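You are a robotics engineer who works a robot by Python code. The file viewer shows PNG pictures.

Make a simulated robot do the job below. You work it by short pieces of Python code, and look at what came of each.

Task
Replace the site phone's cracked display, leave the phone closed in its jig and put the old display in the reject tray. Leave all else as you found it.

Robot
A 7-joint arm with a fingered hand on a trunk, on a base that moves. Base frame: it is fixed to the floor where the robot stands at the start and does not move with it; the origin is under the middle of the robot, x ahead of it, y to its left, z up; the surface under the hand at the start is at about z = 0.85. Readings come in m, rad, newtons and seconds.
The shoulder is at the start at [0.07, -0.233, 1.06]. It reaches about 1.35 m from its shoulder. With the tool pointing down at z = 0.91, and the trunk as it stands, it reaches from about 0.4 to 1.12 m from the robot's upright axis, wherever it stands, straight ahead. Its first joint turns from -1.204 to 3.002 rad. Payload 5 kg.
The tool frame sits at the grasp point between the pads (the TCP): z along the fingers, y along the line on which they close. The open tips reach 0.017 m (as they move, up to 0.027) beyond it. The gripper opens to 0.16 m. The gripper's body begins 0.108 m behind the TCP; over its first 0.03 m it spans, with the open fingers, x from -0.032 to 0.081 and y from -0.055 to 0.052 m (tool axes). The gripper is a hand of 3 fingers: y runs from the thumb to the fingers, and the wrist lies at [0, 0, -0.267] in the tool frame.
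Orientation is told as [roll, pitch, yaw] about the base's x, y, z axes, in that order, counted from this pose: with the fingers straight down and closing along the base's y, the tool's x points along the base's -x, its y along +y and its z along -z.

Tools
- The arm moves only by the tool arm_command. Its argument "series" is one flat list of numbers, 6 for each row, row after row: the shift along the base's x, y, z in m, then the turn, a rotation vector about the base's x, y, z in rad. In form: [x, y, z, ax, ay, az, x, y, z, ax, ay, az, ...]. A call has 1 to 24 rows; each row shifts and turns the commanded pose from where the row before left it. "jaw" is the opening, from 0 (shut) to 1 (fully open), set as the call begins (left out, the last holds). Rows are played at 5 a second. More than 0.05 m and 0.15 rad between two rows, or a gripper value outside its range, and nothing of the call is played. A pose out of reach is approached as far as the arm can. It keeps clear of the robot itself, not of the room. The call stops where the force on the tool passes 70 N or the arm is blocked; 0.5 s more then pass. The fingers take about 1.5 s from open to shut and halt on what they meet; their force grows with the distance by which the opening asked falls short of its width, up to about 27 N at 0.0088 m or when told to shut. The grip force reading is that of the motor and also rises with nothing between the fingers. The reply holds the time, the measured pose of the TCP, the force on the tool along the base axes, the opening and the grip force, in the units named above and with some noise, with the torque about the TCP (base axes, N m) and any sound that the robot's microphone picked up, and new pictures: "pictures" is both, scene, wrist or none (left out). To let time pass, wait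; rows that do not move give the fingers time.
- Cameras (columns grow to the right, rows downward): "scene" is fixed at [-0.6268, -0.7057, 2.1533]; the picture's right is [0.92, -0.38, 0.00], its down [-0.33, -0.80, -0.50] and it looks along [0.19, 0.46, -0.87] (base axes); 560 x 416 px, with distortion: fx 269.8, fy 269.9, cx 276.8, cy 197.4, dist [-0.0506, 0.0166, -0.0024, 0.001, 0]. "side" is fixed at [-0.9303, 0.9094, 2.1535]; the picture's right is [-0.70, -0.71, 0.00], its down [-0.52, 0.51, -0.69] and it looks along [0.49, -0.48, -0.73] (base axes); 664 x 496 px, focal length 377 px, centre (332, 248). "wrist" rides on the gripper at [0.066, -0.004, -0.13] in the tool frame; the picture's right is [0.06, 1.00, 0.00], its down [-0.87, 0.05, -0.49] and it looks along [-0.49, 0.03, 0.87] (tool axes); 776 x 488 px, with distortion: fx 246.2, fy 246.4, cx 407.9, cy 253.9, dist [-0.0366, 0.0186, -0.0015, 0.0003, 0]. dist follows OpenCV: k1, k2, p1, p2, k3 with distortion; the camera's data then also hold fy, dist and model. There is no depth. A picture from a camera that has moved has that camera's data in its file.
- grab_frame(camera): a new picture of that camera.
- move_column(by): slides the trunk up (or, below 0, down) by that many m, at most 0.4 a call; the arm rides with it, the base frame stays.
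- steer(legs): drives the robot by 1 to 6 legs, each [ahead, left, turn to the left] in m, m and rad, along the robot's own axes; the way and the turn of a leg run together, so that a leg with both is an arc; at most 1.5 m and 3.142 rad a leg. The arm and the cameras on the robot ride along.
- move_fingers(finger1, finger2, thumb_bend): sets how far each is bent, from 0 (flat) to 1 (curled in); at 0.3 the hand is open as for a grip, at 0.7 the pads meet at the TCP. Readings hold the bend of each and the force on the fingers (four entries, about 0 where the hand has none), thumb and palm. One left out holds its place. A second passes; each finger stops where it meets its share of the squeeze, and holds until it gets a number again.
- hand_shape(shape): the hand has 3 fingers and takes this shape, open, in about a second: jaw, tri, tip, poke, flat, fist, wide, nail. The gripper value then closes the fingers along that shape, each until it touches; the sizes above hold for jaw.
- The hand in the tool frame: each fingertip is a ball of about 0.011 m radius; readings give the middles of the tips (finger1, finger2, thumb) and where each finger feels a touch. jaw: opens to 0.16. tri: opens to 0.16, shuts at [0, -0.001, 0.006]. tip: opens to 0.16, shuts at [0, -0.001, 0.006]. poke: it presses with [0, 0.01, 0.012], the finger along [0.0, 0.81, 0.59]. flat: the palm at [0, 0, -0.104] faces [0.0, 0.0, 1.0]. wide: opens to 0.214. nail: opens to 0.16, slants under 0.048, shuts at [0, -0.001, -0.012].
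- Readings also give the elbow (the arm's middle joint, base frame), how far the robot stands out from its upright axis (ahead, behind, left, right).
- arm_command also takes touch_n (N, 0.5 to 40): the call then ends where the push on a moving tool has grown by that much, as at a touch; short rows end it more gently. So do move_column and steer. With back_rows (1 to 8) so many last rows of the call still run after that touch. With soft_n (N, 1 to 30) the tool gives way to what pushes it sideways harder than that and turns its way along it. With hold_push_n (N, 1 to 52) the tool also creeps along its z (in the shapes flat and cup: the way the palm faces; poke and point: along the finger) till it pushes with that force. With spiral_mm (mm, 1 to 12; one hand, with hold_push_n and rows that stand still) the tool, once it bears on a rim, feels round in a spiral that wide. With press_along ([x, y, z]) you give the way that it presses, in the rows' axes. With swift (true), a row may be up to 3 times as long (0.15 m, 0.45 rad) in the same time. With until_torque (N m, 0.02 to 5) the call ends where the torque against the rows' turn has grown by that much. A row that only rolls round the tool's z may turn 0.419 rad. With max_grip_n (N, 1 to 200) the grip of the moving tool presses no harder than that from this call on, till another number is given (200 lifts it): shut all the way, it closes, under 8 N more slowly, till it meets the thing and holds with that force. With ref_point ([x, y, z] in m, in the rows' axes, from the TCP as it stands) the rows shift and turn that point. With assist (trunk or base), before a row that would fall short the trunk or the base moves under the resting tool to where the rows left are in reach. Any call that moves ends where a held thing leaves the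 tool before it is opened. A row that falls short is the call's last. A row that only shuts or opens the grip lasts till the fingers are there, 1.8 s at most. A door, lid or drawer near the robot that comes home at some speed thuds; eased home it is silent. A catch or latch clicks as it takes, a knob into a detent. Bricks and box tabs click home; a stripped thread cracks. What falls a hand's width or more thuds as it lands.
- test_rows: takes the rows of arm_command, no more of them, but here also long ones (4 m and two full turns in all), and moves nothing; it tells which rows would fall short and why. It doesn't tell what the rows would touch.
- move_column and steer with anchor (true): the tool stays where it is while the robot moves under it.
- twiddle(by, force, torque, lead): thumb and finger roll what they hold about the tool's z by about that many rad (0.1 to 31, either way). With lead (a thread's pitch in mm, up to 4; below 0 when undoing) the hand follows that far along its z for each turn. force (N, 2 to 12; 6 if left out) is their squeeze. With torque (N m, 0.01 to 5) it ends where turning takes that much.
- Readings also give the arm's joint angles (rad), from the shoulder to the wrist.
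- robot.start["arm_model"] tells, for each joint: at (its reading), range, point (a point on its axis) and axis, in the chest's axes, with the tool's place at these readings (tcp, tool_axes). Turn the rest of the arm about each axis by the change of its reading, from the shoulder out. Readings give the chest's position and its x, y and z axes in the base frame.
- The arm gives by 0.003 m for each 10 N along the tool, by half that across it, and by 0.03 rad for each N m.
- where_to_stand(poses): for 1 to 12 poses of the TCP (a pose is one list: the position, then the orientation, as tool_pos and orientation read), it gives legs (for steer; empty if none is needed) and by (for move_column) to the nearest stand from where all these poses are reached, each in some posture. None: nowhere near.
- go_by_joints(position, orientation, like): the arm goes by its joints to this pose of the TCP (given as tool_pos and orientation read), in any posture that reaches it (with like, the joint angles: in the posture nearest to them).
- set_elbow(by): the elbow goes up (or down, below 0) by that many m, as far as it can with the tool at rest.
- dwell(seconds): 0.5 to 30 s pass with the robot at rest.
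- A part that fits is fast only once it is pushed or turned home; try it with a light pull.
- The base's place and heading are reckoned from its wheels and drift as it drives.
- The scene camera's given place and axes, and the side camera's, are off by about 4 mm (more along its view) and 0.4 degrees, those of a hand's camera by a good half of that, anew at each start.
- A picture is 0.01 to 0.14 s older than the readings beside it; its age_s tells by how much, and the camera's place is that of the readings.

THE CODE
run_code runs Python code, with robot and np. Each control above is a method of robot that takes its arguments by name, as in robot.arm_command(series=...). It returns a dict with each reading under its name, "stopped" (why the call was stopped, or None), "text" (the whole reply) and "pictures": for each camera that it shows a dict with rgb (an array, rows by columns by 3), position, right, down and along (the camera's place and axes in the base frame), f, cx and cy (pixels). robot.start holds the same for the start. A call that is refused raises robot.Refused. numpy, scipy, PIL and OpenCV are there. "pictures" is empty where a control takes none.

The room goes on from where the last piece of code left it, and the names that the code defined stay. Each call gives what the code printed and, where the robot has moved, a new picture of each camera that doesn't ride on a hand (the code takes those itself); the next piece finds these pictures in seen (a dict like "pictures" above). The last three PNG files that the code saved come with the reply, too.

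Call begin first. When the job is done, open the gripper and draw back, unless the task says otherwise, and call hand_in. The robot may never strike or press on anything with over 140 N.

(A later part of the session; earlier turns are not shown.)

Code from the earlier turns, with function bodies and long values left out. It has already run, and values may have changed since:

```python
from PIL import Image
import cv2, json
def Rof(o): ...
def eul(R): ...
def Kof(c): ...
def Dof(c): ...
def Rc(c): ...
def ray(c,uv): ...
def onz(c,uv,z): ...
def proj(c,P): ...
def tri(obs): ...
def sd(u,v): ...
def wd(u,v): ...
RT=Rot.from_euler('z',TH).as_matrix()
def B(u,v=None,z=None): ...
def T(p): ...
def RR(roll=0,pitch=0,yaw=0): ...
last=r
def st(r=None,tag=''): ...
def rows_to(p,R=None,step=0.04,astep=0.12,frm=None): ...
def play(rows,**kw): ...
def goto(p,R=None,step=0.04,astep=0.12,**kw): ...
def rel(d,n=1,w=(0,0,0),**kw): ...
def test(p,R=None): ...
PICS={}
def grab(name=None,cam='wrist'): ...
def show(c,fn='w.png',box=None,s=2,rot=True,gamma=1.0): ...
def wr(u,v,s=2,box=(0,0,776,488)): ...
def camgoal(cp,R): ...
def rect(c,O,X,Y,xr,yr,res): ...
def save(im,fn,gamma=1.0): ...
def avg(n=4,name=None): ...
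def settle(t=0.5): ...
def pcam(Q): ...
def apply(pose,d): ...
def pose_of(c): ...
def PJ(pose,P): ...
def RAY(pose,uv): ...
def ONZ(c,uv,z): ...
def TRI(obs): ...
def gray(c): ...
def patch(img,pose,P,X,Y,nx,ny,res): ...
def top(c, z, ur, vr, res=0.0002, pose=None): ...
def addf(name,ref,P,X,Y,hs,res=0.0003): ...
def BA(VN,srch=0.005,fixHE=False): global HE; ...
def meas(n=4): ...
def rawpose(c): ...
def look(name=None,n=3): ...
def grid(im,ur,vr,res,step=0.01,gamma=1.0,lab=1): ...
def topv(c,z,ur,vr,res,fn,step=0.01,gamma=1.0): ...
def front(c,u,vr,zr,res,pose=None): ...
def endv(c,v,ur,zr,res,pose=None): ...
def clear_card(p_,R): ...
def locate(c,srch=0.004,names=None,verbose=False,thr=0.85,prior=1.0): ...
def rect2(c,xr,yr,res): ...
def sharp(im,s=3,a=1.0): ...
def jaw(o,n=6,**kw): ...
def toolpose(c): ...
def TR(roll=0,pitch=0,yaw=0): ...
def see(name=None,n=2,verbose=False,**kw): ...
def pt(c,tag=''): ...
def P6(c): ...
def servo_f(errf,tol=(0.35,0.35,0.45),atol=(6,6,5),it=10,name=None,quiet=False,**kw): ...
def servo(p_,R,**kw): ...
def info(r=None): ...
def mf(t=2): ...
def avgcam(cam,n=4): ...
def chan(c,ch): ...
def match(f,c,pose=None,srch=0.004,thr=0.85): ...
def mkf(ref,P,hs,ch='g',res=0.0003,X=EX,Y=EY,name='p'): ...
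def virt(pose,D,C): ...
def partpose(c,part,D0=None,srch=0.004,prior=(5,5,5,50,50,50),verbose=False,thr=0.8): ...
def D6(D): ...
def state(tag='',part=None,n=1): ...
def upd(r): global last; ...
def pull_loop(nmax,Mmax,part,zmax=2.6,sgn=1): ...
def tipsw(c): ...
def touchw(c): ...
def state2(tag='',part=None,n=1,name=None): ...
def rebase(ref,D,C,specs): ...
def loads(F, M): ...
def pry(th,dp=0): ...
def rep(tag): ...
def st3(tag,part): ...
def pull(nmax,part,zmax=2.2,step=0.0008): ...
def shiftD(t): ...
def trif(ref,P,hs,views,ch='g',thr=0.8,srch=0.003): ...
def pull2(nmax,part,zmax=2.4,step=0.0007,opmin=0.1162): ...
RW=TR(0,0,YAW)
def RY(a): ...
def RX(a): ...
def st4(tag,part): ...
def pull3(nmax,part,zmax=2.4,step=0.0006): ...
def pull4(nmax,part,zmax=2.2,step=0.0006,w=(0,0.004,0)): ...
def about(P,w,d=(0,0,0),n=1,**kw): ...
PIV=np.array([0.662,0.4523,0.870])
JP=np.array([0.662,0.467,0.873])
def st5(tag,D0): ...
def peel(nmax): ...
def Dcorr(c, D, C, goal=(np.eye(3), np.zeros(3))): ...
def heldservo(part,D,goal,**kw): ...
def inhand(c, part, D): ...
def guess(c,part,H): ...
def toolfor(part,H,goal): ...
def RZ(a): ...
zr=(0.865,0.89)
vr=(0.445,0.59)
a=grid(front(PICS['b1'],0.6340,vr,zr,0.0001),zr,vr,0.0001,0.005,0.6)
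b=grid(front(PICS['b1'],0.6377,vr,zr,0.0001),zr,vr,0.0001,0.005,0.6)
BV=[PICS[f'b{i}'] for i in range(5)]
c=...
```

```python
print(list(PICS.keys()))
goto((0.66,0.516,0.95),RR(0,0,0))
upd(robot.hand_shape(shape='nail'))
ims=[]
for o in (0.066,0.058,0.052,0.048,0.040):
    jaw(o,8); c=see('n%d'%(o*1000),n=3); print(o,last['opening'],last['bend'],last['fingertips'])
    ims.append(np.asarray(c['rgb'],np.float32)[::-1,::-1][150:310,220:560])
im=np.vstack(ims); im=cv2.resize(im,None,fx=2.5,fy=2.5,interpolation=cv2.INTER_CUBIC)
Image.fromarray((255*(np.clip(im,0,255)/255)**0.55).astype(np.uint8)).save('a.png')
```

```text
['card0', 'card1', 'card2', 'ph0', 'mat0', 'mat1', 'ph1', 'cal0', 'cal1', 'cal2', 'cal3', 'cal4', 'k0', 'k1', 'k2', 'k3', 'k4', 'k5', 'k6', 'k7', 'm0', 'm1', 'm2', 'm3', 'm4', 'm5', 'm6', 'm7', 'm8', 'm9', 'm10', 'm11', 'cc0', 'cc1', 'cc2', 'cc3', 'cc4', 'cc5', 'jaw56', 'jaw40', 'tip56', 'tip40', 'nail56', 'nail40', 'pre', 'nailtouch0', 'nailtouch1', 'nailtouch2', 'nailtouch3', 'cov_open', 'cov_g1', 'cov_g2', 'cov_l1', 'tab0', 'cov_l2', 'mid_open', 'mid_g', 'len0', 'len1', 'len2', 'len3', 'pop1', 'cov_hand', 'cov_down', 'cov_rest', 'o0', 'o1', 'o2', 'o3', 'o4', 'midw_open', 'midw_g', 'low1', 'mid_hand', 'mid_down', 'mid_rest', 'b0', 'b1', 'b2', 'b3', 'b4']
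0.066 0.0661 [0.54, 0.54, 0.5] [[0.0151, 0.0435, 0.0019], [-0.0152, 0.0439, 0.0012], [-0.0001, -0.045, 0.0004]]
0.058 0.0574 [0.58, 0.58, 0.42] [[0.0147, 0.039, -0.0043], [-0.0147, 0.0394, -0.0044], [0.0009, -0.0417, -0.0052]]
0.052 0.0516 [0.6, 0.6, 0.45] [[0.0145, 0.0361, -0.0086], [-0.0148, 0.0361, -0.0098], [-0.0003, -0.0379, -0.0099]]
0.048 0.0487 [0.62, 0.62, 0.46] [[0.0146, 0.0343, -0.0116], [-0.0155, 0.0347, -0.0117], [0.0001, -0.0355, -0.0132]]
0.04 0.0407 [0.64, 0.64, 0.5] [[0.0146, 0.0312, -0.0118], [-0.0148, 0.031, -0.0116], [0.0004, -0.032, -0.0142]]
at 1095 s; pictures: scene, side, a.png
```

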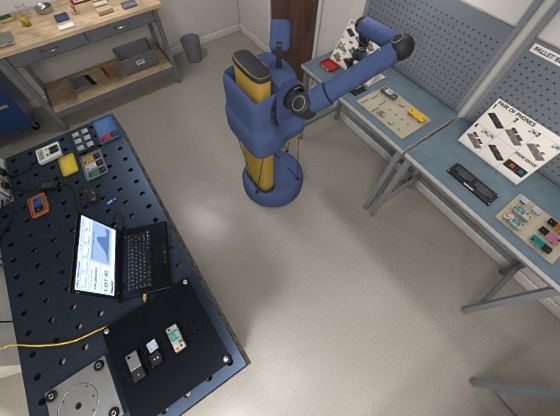

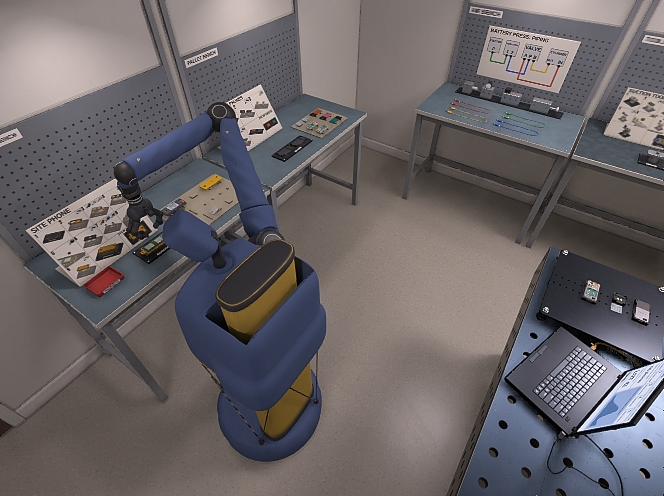

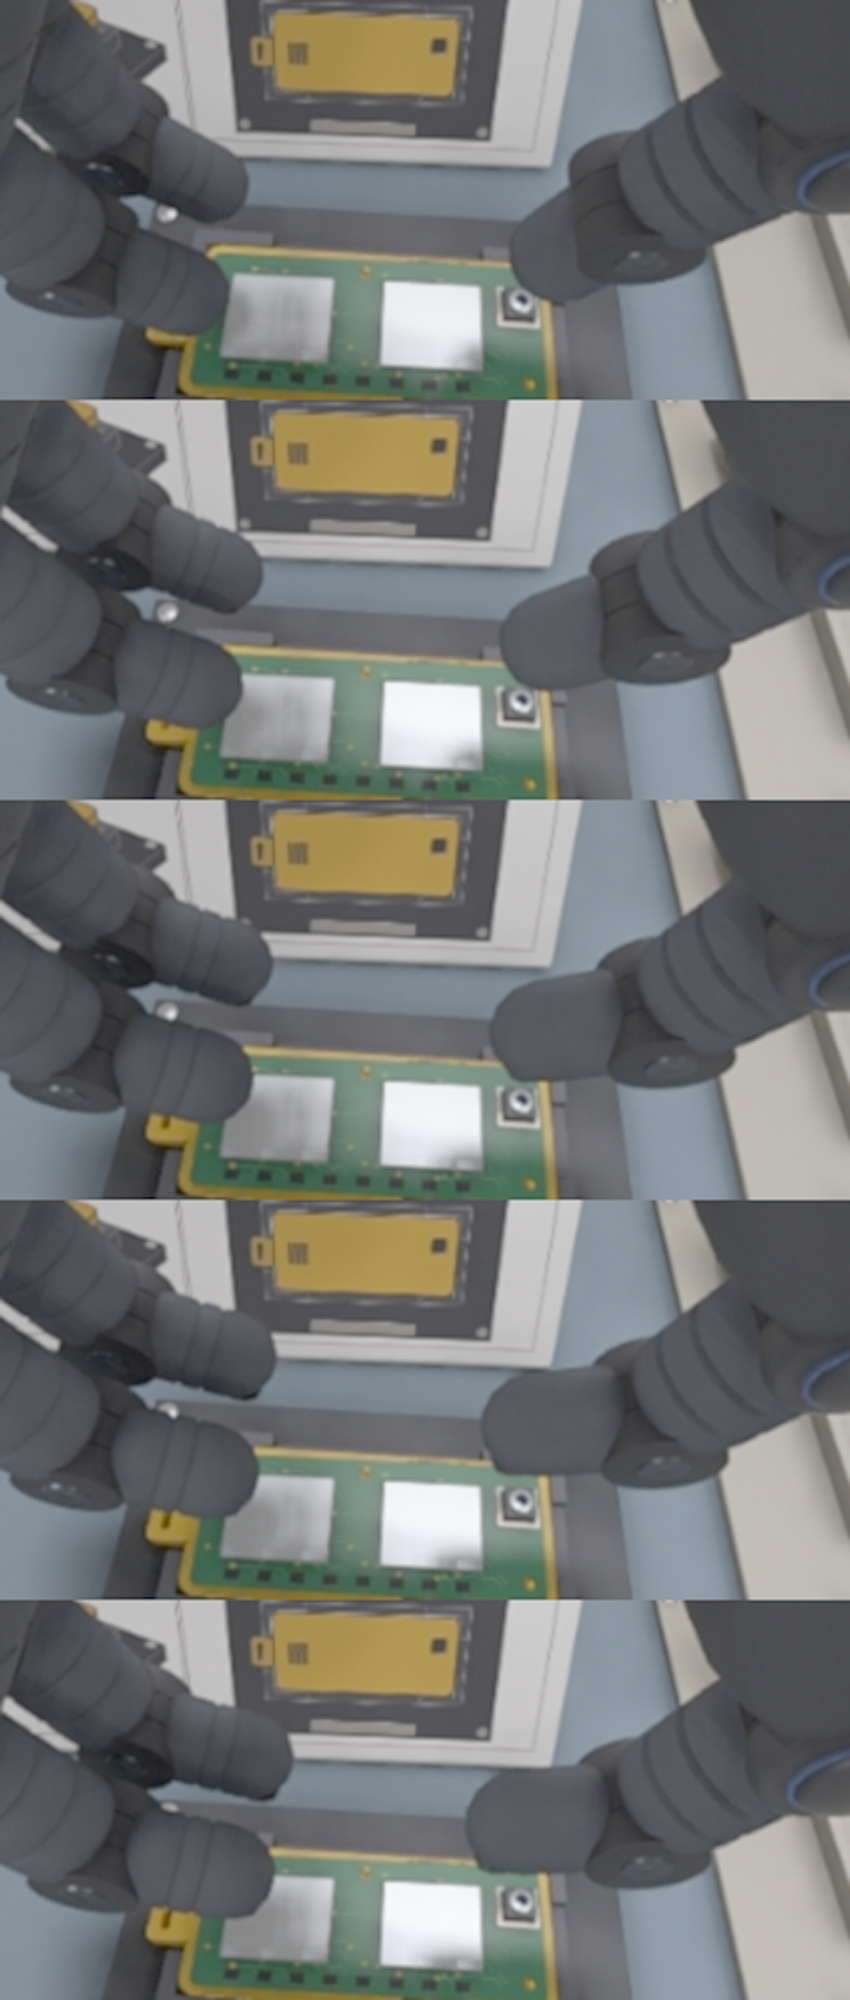

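```python
def fingerview(c,i,hs=0.02,res=0.0001,gamma=0.5,dx=0):
    Rt,p_=toolpose(c); t=np.array(c['last']['fingertips'][i])
    ys=np.arange(hs,-hs,-res); zs=np.arange(-hs,hs,res); gy,gz=np.meshgrid(ys,zs)
    Q=np.stack([np.full_like(gy,t[0]+dx),t[1]+gy,t[2]+gz],-1); W=p_+Q@Rt.T
    uv=PJ(pose_of(c),W).astype(np.float32); im=cv2.remap(np.asarray(c['rgb'],np.float32),uv[...,0],uv[...,1],cv2.INTER_CUBIC)
    im=(255*(np.clip(im*1.5,0,255)/255)**gamma).astype(np.uint8); n=im.shape[0]//2
    for a in range(-15,16,5):
        for b in range(-15,16,5): cv2.circle(im,(int(n+a*1e-3/res),int(n+b*1e-3/res)),1,(255,0,255),-1)
    cv2.circle(im,(n,n),4,(255,0,0),1)
    return im
rows=[np.hstack([fingerview(PICS[k],i) for i in range(3)]) for k in ('n58','n52','n48','n40')]
Image.fromarray(np.vstack(rows)).save('a.png')
```

```text
at 1095 s; pictures: a.png
```

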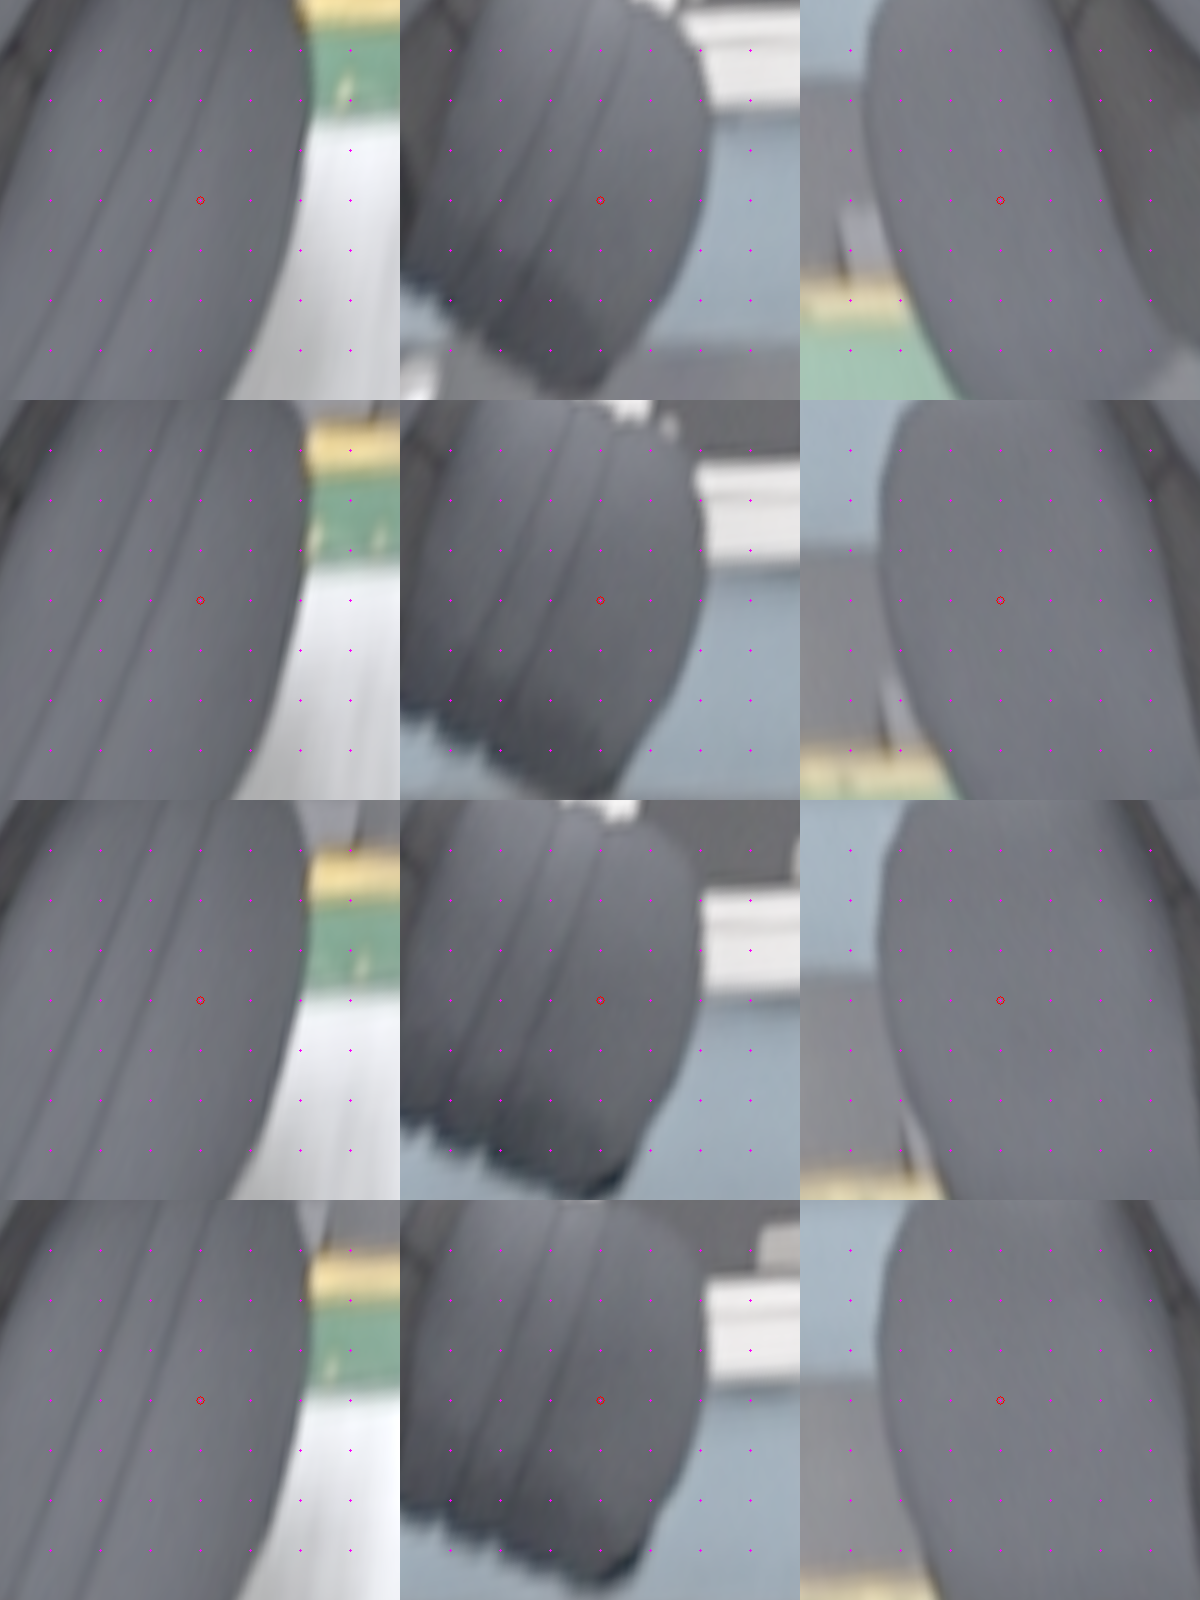

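```python
jaw(0.048,4)
goto((0.6621,0.510,0.93),RT@RW)
c=servo((0.6621,0.510,0.895),RW,quiet=True); c=see('bw0',n=6,verbose=True)
show(c,'a.png',s=2,gamma=0.8)
topv(c,0.879,(0.62,0.71),(0.44,0.60),0.00015,'b.png',gamma=0.8)
print(last['fingertips'])
```

```text
it 2 err mm [-0.03 -0.06 -0.22] mrad [-3.6 -5.   2.1] n 5 F [-1.6 -0.4  0.6]
loc n 5 med 0.14 d [-0.1  -0.34  0.56  0.15 -0.3  -0.47] sd [0.24 0.23 0.18 1.17 1.2  0.95] ['lab', 'sFL', 'sFR', 'sNL', 'sNR']
[[0.0148, 0.0349, -0.0115], [-0.0149, 0.0343, -0.0124], [0.0009, -0.036, -0.0137]]
at 1103 s; pictures: scene, side, a.png, b.png
```

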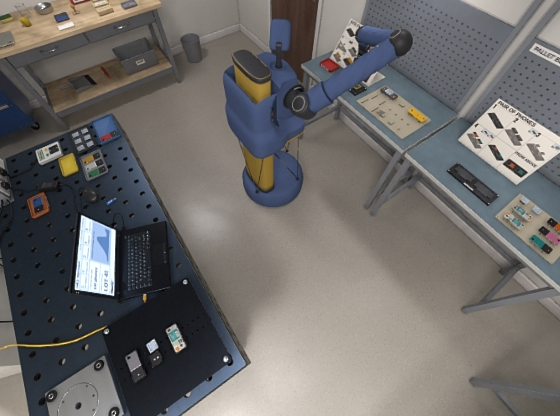

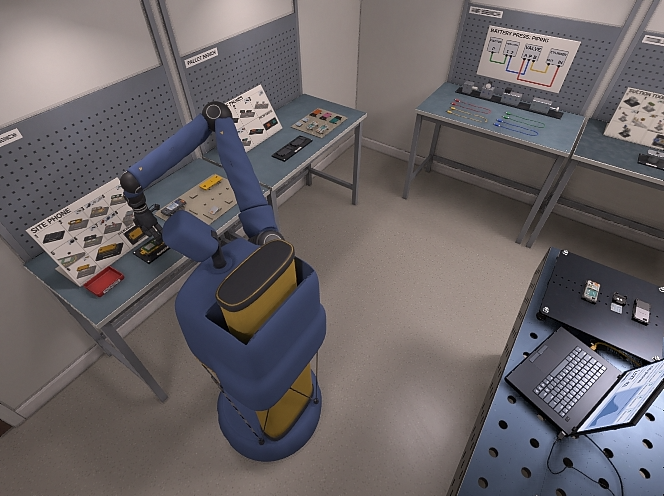

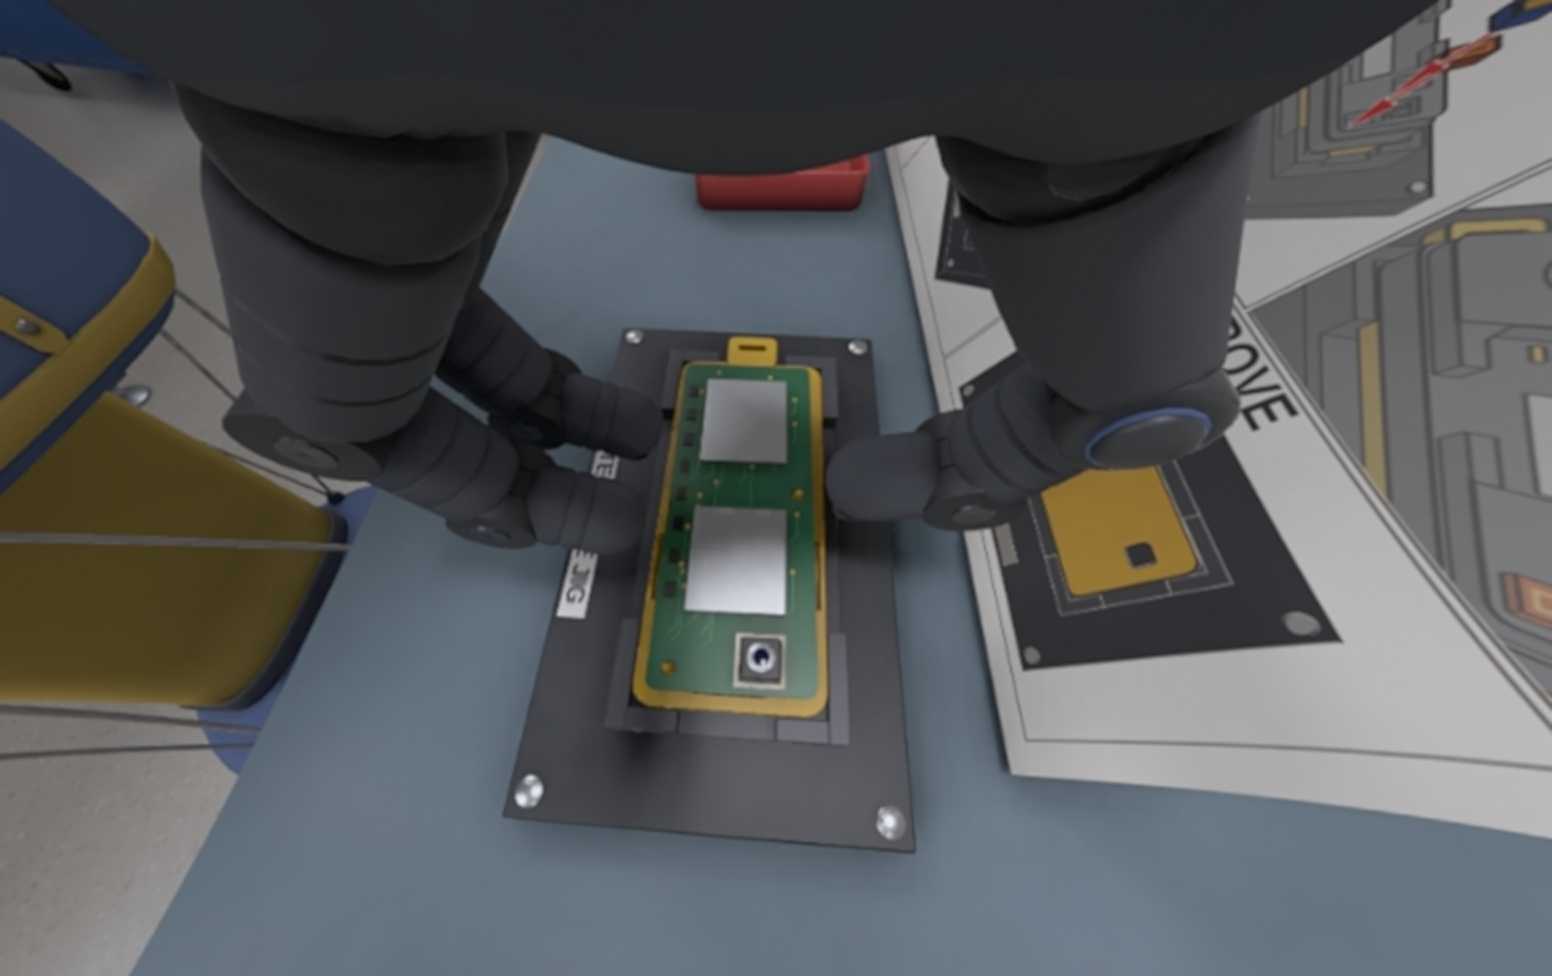

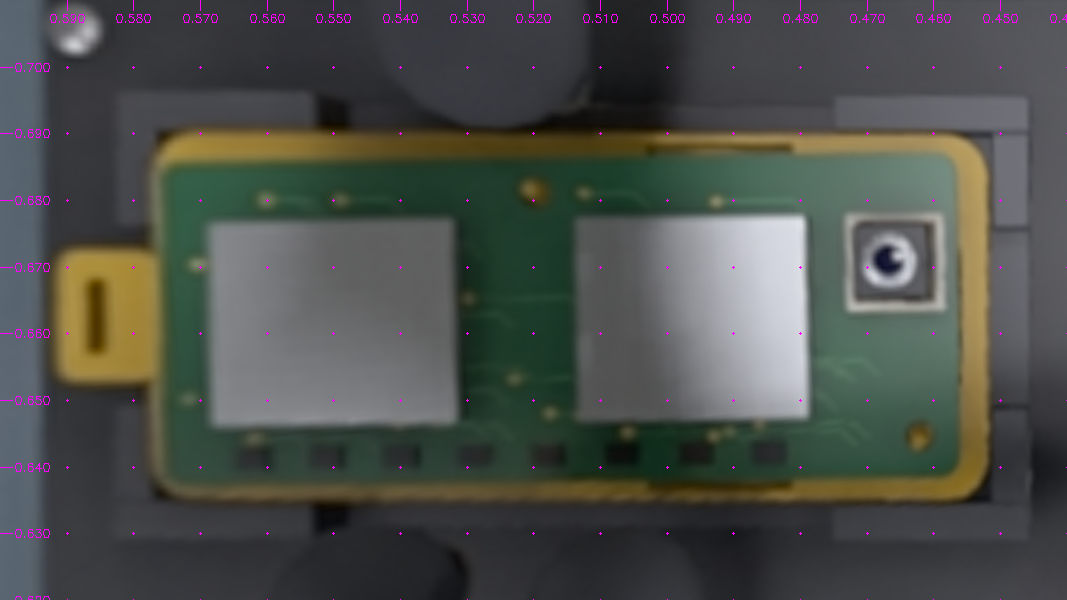

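```python
ref=PICS['bw0']; views=BV+[ref]
cand=[((0.680,0.560,0.879),0.0022),((0.680,0.549,0.879),0.0022),((0.6703,0.5705,0.879),0.0018),((0.650,0.5718,0.879),0.0018),((0.653,0.523,0.879),0.0024),((0.681,0.5125,0.879),0.0022),((0.680,0.4925,0.879),0.0018),((0.648,0.5175,0.879),0.002),((0.645,0.506,0.879),0.0018),((0.6448,0.4925,0.879),0.0021),((0.665,0.530,0.879),0.0018),
      ((0.642,0.562,0.880),0.0036),((0.642,0.551,0.880),0.0036),((0.642,0.5175,0.880),0.0036),((0.642,0.485,0.880),0.0036),((0.6705,0.465,0.881),0.008)]
BP=[]
for P,hs in cand:
    Q=trif(ref,P,hs,views,thr=0.75,srch=0.002); BP.append((Q,hs))
print('shield corners')
for P in [(0.6765,0.567,0.881),(0.6465,0.567,0.881),(0.677,0.530,0.881),(0.6468,0.530,0.881),(0.6775,0.5125,0.881),(0.6475,0.5125,0.881),(0.6775,0.4785,0.881),(0.6478,0.4785,0.881)]:
    Q=trif(ref,P,0.003,views,thr=0.85,srch=0.002)
print('shell')
SP=[]
for P,hs in [((0.662,0.588,0.8757),0.0075),((0.688,0.455,0.8757),0.003),((0.637,0.455,0.8757),0.003)]:
    Q=trif(ref,P,hs,views,thr=0.8,srch=0.002); SP.append((Q,hs))
```

```text
[679.91 559.51 879.57] [0.07 0.15 0.05 0.18]
[679.96 548.54 879.59] [0.06 0.13 0.09 0.12]
[670.43 570.9  878.95] [0.39 0.22 0.2  0.1  0.13 0.1 ]
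[650.12 571.21 879.32] [0.33 0.07 0.16 0.08 0.14 0.2 ]
[652.96 522.79 879.28] [0.12 0.11 0.02 0.08 0.07 0.09]
[680.94 512.36 879.28] [0.05 0.1  0.25 0.07 0.35]
[679.79 491.77 881.48] [0.12 0.09]
[647.97 517.36 879.4 ] [0.14 0.07 0.18 0.11 0.13 0.02]
[644.86 506.01 879.29] [0.32 0.28 0.06 0.18 0.2  0.15]
[644.85 492.53 879.42] [0.26 0.21 0.05 0.13]
[664.67 528.66 879.96] [1.09 0.47 0.39]
[641.56 562.6  879.28] [0.42 0.04 0.11 0.08 0.18 0.15]
[641.11 551.77 878.96] [0.95 0.25 0.31 0.23 0.35 0.2 ]
[642.05 519.22 878.83] [1.56 0.51 0.12 0.53 0.55]
[642.29 484.52 880.04] [0.86 0.55 0.48 0.16 0.32]
[670.4  464.55 884.18] [0.01 0.01]
shield corners
[676.34 566.03 882.03] [0.15 0.07 0.08 0.08 0.05 0.26]
[646.43 566.13 881.75] [0.33 0.15 0.08 0.17 0.11 0.35]
[676.55 529.48 881.75] [0.57 0.3  0.05 0.11 0.03 0.42]
[646.96 529.6  881.73] [0.1  0.3  0.11 0.11 0.28 0.56]
[676.97 511.84 882.05] [0.72 0.11 0.14 0.23 0.02 0.51]
[647.22 511.64 881.73] [0.93 0.21 0.8  0.23 0.23 0.54]
[677.39 478.18 882.21] [0.07 0.37 0.1  0.06 0.11 0.36]
[647.78 478.23 881.47] [0.3  0.27 0.57 0.2  0.21 0.06]
shell
[661.87 588.49 875.19] [0.14 0.07 0.01 0.03 0.11 0.27]
[687.91 454.88 875.17] [0.41 0.17 0.06 0.17]
[637.34 455.03 875.45] [0.67 0.04 0.3  0.48 0.31 0.32]
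at 1103 s; pictures: none, as the robot has not moved
```

```python
zb=0.8793; zs_=0.8818
BS=[((0.680,0.5598,zb),0.0022),((0.680,0.5488,zb),0.0022),((0.6704,0.5707,zb),0.0018),((0.650,0.5714,zb),0.002),((0.653,0.5228,zb),0.0024),((0.681,0.5124,zb),0.0022),((0.680,0.4925,zb),0.0018),((0.648,0.5174,zb),0.002),((0.6449,0.506,zb),0.0018),((0.6448,0.4925,zb),0.0021)]
BS+=[((u,v,zs_),0.0028,'gr') for u,v in [(0.6763,0.566),(0.6464,0.5661),(0.6766,0.5295),(0.647,0.5296),(0.677,0.5118),(0.6472,0.5116),(0.6774,0.4782),(0.6478,0.4782)]]
BS+=[((u,v,0.8810),0.0024,'g') for u,v in [(0.6635,0.4725),(0.6635,0.4582),(0.6775,0.4725),(0.6777,0.4585)]]
BRD=dict(C=np.array([0.6621,0.516,0.8793]),F=[mkf(ref,*s) for s in BS])
for k in ['bw0','b0','b2','b3','b4']:
    partpose(PICS[k],BRD,verbose=True)
SS=[((0.6619,0.5885,0.8755),0.007),((0.6715,0.5935,0.8755),0.003,'y'),((0.6522,0.5935,0.8755),0.003,'y'),((0.6885,0.4545,0.8755),0.0026,'y'),((0.6365,0.4545,0.8755),0.0026,'y')]
SHL=dict(C=np.array([0.6623,0.516,0.8757]),F=[mkf(ref,*s) for s in SS])
for k in ['bw0','b0','b2','b3','b4']:
    partpose(PICS[k],SHL,verbose=True,prior=(2,2,0.1,1,1,20))
RB=RZ(0.008-0.003)@RW
c=servo((0.6622,0.510,0.8775),RB,quiet=True)
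F,M,c=state2('above',BRD,n=3,name='bw1')
show(c,'a.png',box=(250,100,560,400),s=4,gamma=0.7)
```

```text
part [ 0.    0.   -0.01  0.02 -0.13 -0.03] feat [0, 1, 2, 3, 4, 5, 6, 7, 8, 9, 10, 11, 12, 13, 14, 15, 16, 17, 18, 19, 20, 21] err [0.01 0.02 0.01 0.01 0.   0.   0.05 0.01 0.04 0.02 0.   0.   0.01 0.02 0.03 0.02 0.   0.   0.01 0.02 0.01 0.01] sd [0.02 0.05 0.12 1.78 2.81 0.46]
  part [  0.08  -0.01  -0.22   0.   -11.55   0.99] feat [0, 1, 2, 3, 4, 5, 7, 8, 10, 11, 12, 13, 14, 16, 17, 18, 19, 20] err [0.06 0.19 0.49 0.14 0.17 0.15 0.05 0.11 0.38 0.07 0.25 0.41 0.44 0.43 0.26 0.83 0.13 0.48] sd [0.04 0.04 0.14 3.59 6.52 0.89]
  part [ -0.46  -0.44   1.24 -11.11 -12.47  -5.62] feat [2, 3, 4, 5, 7, 8, 10, 11, 12, 13, 14, 15, 16, 17, 18, 19] err [0.29 0.1  0.17 0.09 0.25 0.22 0.08 0.28 0.27 0.4  0.11 0.68 0.12 0.1  0.28 0.85] sd [0.13 0.12 0.39 4.61 6.05 1.58]
  part [-0.03 -0.13  0.42 -6.16  0.38 -0.73] feat [0, 1, 2, 3, 4, 5, 6, 7, 8, 9, 10, 11, 12, 13, 14, 15, 16, 17, 18, 19, 20, 21] err [0.01 0.1  0.26 0.14 0.09 0.02 0.16 0.07 0.19 0.13 0.12 0.33 0.11 0.15 0.16 0.22 0.13 0.15 0.09 0.38 0.11 0.27] sd [0.04 0.1  0.26 3.25 4.57 0.8 ]
  part [ -0.08   0.01  -0.04 -10.74   4.02  -1.75] feat [0, 1, 2, 3, 4, 5, 7, 8, 9, 10, 11, 12, 13, 14, 15, 16, 17, 19, 20] err [0.08 0.07 0.53 0.08 0.02 0.26 0.13 0.12 0.09 0.07 0.13 0.52 0.41 0.41 0.87 0.35 0.14 0.2  1.24] sd [0.03 0.03 0.13 3.56 7.53 0.7 ]
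  part [ 0.   -0.01 -0.    0.11 -0.   -0.02] feat [0, 1, 2, 3, 4] err [0.01 0.   0.   0.02 0.03] sd [0.04 0.04 0.07 0.82 1.   0.53]
  part [0.22 0.06 0.05 0.12 0.   5.02] feat [0, 1, 2, 4] err [0.15 0.06 0.48 0.76] sd [0.09 0.09 0.1  1.   1.   1.27]
  part [-0.11  0.3  -0.01 -0.09 -0.05  0.04] feat [0, 1, 2, 4] err [0.21 0.24 0.65 0.03] sd [0.07 0.08 0.09 0.96 1.   1.04]
  part [0.09 0.07 0.04 0.41 0.01 1.82] feat [0, 1, 2, 3, 4] err [0.04 0.46 0.47 0.46 0.02] sd [0.06 0.08 0.09 0.93 1.   0.92]
  part [ 0.   -0.18  0.1   0.32  0.05  4.23] feat [0, 1, 2, 3, 4] err [0.24 0.51 0.35 1.35 0.07] sd [0.06 0.06 0.09 0.99 1.   0.88]
  it 3 err mm [-0.1  -0.   -0.24] mrad [ 1.1  2.5 -1.7] n 5 F [ 0.5  0.3 -0.8]
above F [-0.1 -0.2 -0. ] M [-0.02  0.02  0.03] tool [662.3 510.  877.7] [-0.002  0.001  1.581] part [-0.1  0.  -0.  -0.2  3.1  0.3] ff [0.0, 0.1, 0.1] 
      tips [[627.5, 494.9, 890.0], [627.8, 524.6, 890.9], [698.2, 509.5, 892.4]] touch []
at 1109 s; pictures: scene, side, a.png
```

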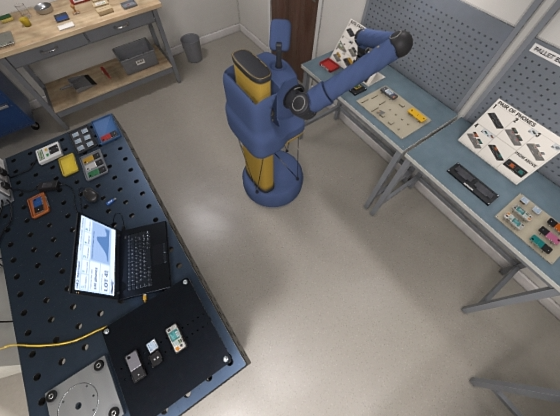

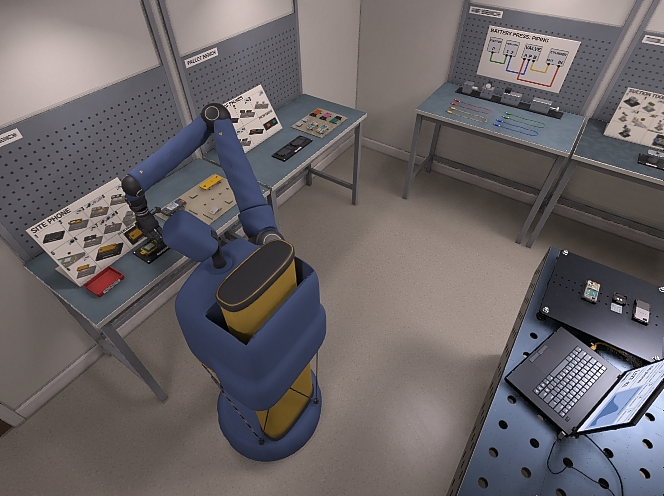

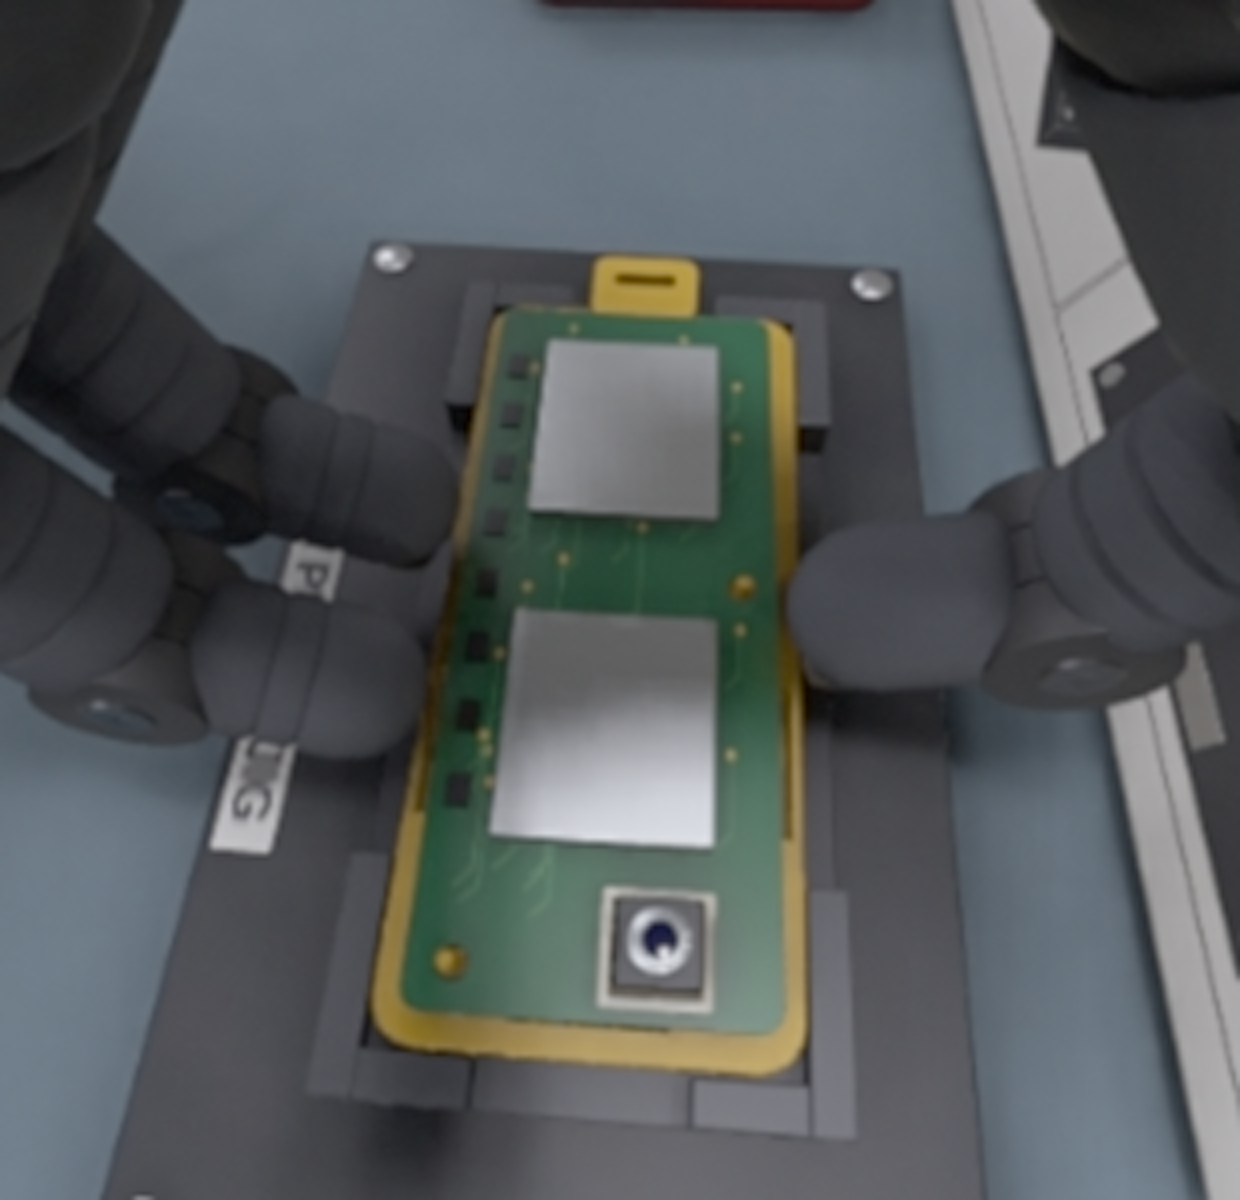

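```python
jaw(0.045,5,max_grip_n=5)
F0,M,c=state2('o45',BRD)
for i in range(8):
    rel((0,0,-0.0008),1); F,M,c=state2('dn%d'%i,BRD)
    if F[2]-F0[2]>0.7: break
show(c,'a.png',box=(250,100,560,400),s=4,gamma=0.7); print(last['touch'] if 'touch' in last else None)
```

```text
o45 F [ 0.2  0.1 -0.3] M [ 0.03 -0.02 -0.03] tool [662.3 510.  877.7] [-0.002  0.001  1.581] part [-0.1  0.   0.  -0.9  2.9  0.4] ff [0.0, 0.1, 0.1] 
      tips [[629.3, 494.4, 890.6], [629.5, 524.8, 891.4], [696.8, 509.9, 891.5]] touch []
dn0 F [ 0.2 -0.2 -0.1] M [-0.05  0.    0.02] tool [662.3 510.  877.7] [-0.002  0.001  1.58 ] part [-0.1  0.  -0.  -0.6  2.4  0.3] ff [0.1, 0.1, 0.0] 
      tips [[629.3, 494.4, 890.6], [629.5, 524.8, 891.4], [696.8, 509.9, 891.5]] touch []
dn1 F [0.  0.3 0.1] M [ 0.    0.02 -0.01] tool [662.4 509.7 876.4] [-0.003  0.001  1.581] part [-0.1  0.   0.1 -1.4  2.3  0.5] ff [0.0, 0.1, 0.0] 
      tips [[629.4, 494.1, 889.4], [629.6, 524.5, 890.1], [697.0, 509.5, 890.2]] touch []
dn2 F [ 0.2 -0.1 -0.1] M [-0.02 -0.01  0.01] tool [661.8 509.8 875.4] [-0.002  0.002  1.581] part [ 0.   0.1  0.2 -0.7  1.8  0.5] ff [0.0, 0.0, 0.2] 
      tips [[628.8, 494.2, 888.3], [629.0, 524.6, 889.1], [696.3, 509.7, 889.1]] touch []
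dn3 F [ 0.3  0.  -0.1] M [0.01 0.01 0.03] tool [663.2 510.2 874.1] [-0.002 -0.     1.58 ] part [-0.1  0.  -0.   1.6  0.2 -0.1] ff [0.0, 0.0, 0.0] 
      tips [[630.3, 494.6, 887.0], [630.5, 525.0, 887.8], [697.8, 510.0, 887.8]] touch []
dn4 F [-0.5  0.4  0.4] M [ 0.    0.01 -0.03] tool [663.4 509.8 873.8] [-0.002 -0.     1.58 ] part [-0.   0.   0.1  1.7 -0.5 -0.1] ff [0.3, 0.0, 0.1] 
      tips [[630.4, 494.2, 886.8], [630.6, 524.6, 887.6], [697.9, 509.7, 887.6]] touch []
dn5 F [-0.2  0.1  0.8] M [ 0.04  0.02 -0.03] tool [663.5 509.5 873.9] [-0.001  0.     1.58 ] part [-0.1  0.  -0.   1.9 -0.1 -0.1] ff [1.3, 0.0, 0.0] 
      tips [[630.6, 493.9, 886.8], [630.8, 524.3, 887.6], [698.1, 509.3, 887.6]] touch [[636.5, 499.1, 875.7], None, None]
[[0.0102, 0.0271, -0.0009], None, None]
at 1121 s; pictures: scene, side, a.png
```

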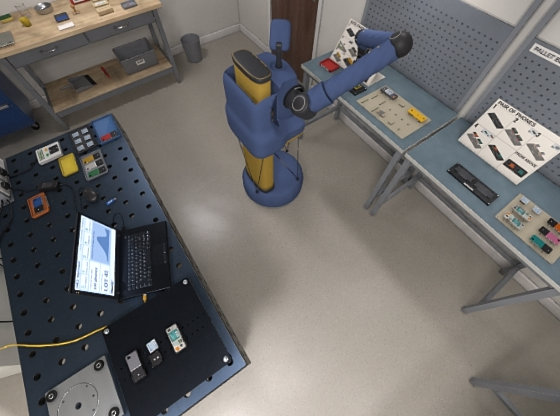

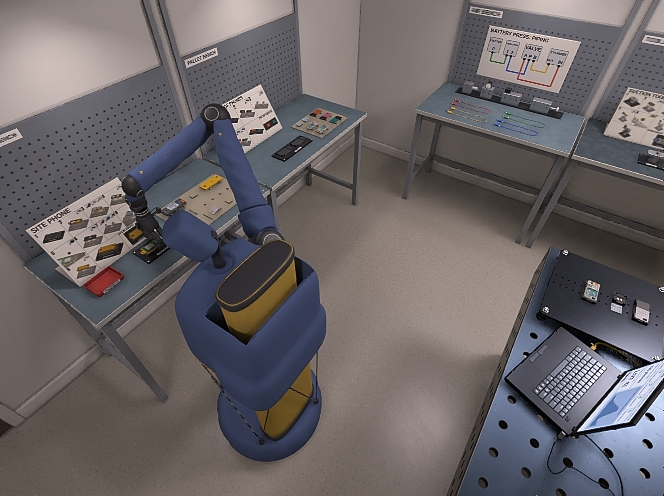

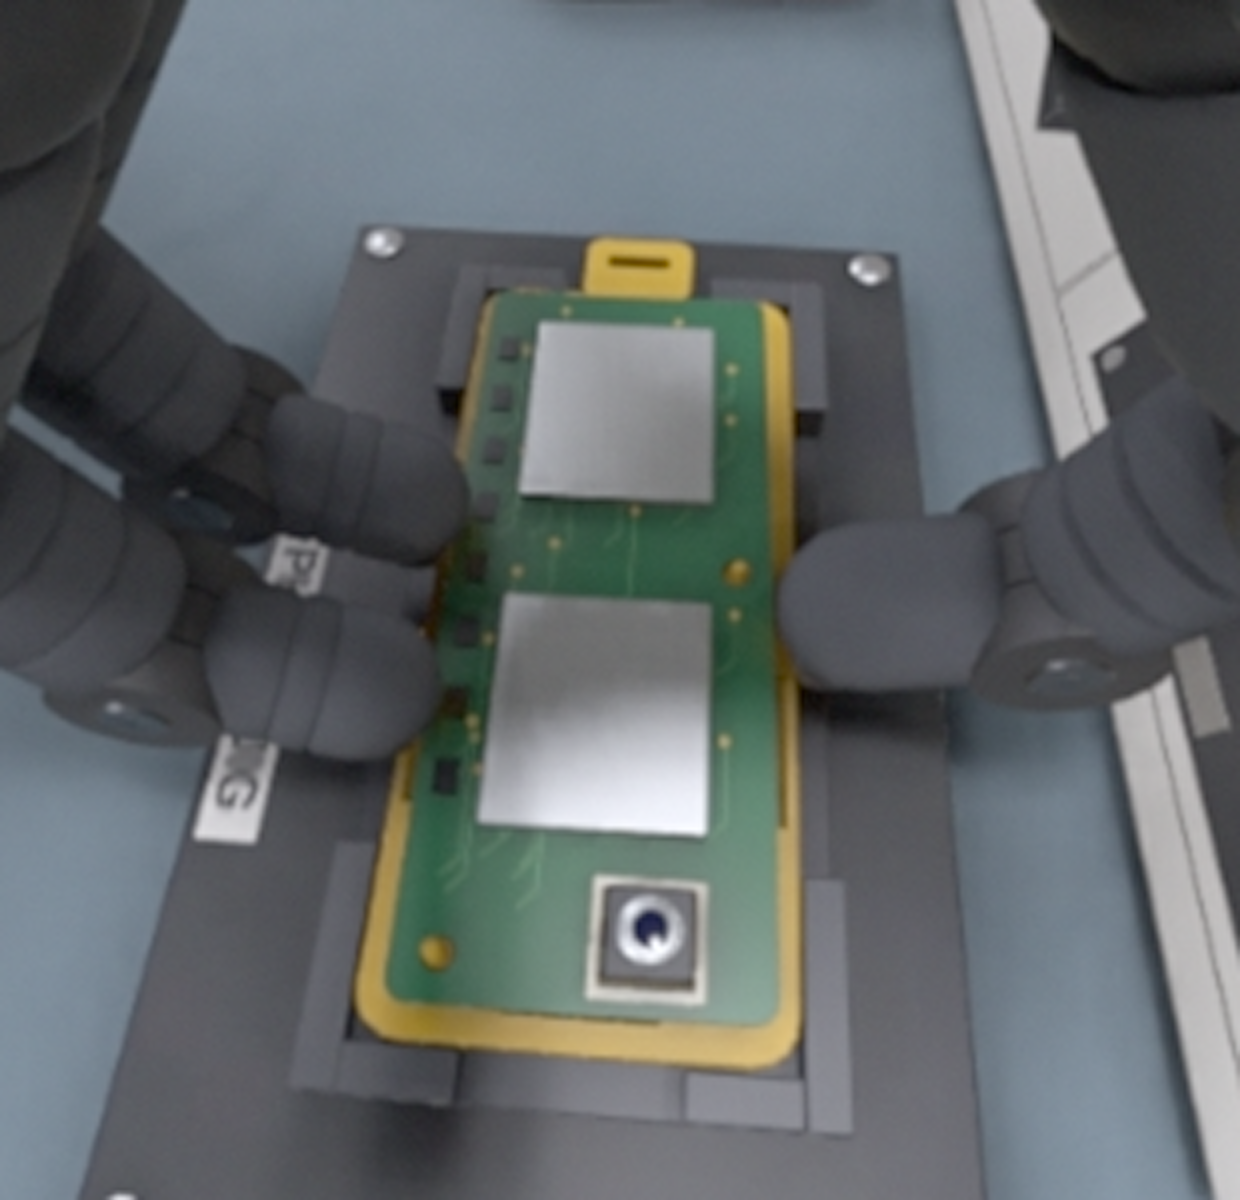

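```python
rel((0,0,0.0018),1)
c=servo((0.6620,0.510,0.8740),RB,tol=(0.35,0.8,0.3),atol=(5,5,6),it=14)
F0,M,c=state2('centred',BRD)
```

```text
it 0 err mm [-1.62  0.82 -0.58] mrad [ 1.3  2.  -1.4] n 5 F [-0.4 -0.4 -0.3]
  it 1 err mm [-0.11  0.09 -0.38] mrad [-0.1  2.1 -1.9] n 5 F [ 0.2  0.2 -0.1]
  it 2 err mm [-0.13  0.1  -0.38] mrad [-0.1  2.  -1.9] n 5 F [-0.1  1.  -0.2]
  it 3 err mm [ 0.65 -0.14 -0.04] mrad [ 0.9  3.4 -1.9] n 5 F [-0.2 -0.8 -0.7]
  it 4 err mm [-0.05 -0.56  0.24] mrad [ 0.2  2.8 -1.8] n 5 F [-0.2 -0.5  1. ]
centred F [-0.2 -0.1 -0.1] M [-0.01  0.    0.  ] tool [662.1 510.5 873.8] [-0.003  0.     1.581] part [-0.1  0.  -0.   2.3 -0.2 -0.2] ff [0.1, 0.1, 0.0] 
      tips [[629.3, 495.3, 887.4], [629.3, 525.3, 887.5], [696.6, 510.4, 887.6]] touch []
at 1126 s; pictures: scene, side
```

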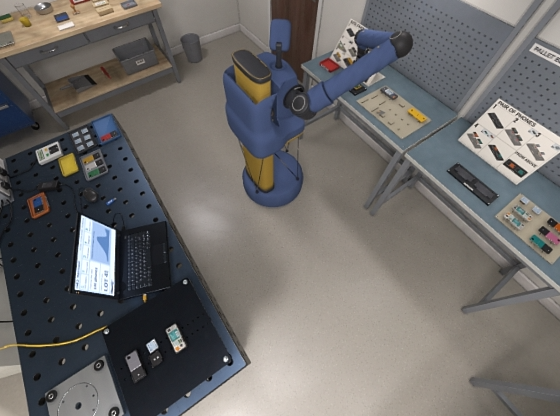

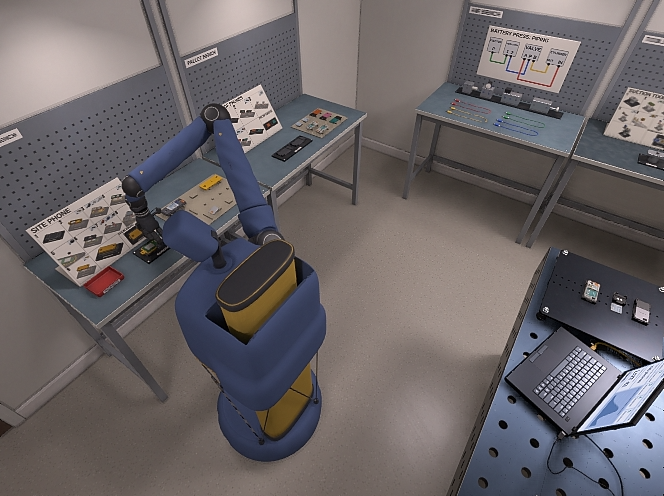

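```python
jaw(0.041,5,max_grip_n=5); F,M,c=state2('o41',BRD); print(last['opening'],last['grasp_force'])
jaw(0.036,6,max_grip_n=5); F,M,c=state2('o36',BRD,n=2); print(last['opening'],last['grasp_force'])
show(c,'a.png',box=(250,100,560,400),s=4,gamma=0.7)
```

```text
o41 F [ 0.8 -0.3  1.8] M [ 0.01 -0.04  0.02] tool [662.1 510.6 874.2] [-0.004  0.     1.58 ] part [ 0.2 -0.1 -0.1  1.6  2.1 -7.9] ff [0.3, 0.7, 1.4] 
      tips [[631.0, 495.8, 886.5], [630.2, 525.5, 886.2], [695.3, 510.3, 889.1]] touch [[638.3, 496.2, 879.0], [637.5, 524.7, 877.0], [688.1, 511.2, 879.3]]
0.0406 0.0
o36 F [ 0.1 -0.2  2.3] M [ 0.02  0.04 -0.02] tool [662.1 510.6 874.4] [-0.002 -0.     1.581] part [ 0.  -0.1 -0.1  1.5  1.  -8.9] ff [1.4, 2.1, 4.9] 
      tips [[634.4, 495.1, 888.8], [633.6, 525.5, 887.1], [692.2, 511.1, 889.5]] touch [[638.8, 494.2, 879.1], [638.0, 525.6, 879.1], [686.3, 511.9, 878.4]]
0.0367 2.7
at 1132 s; pictures: scene, side, a.png
```

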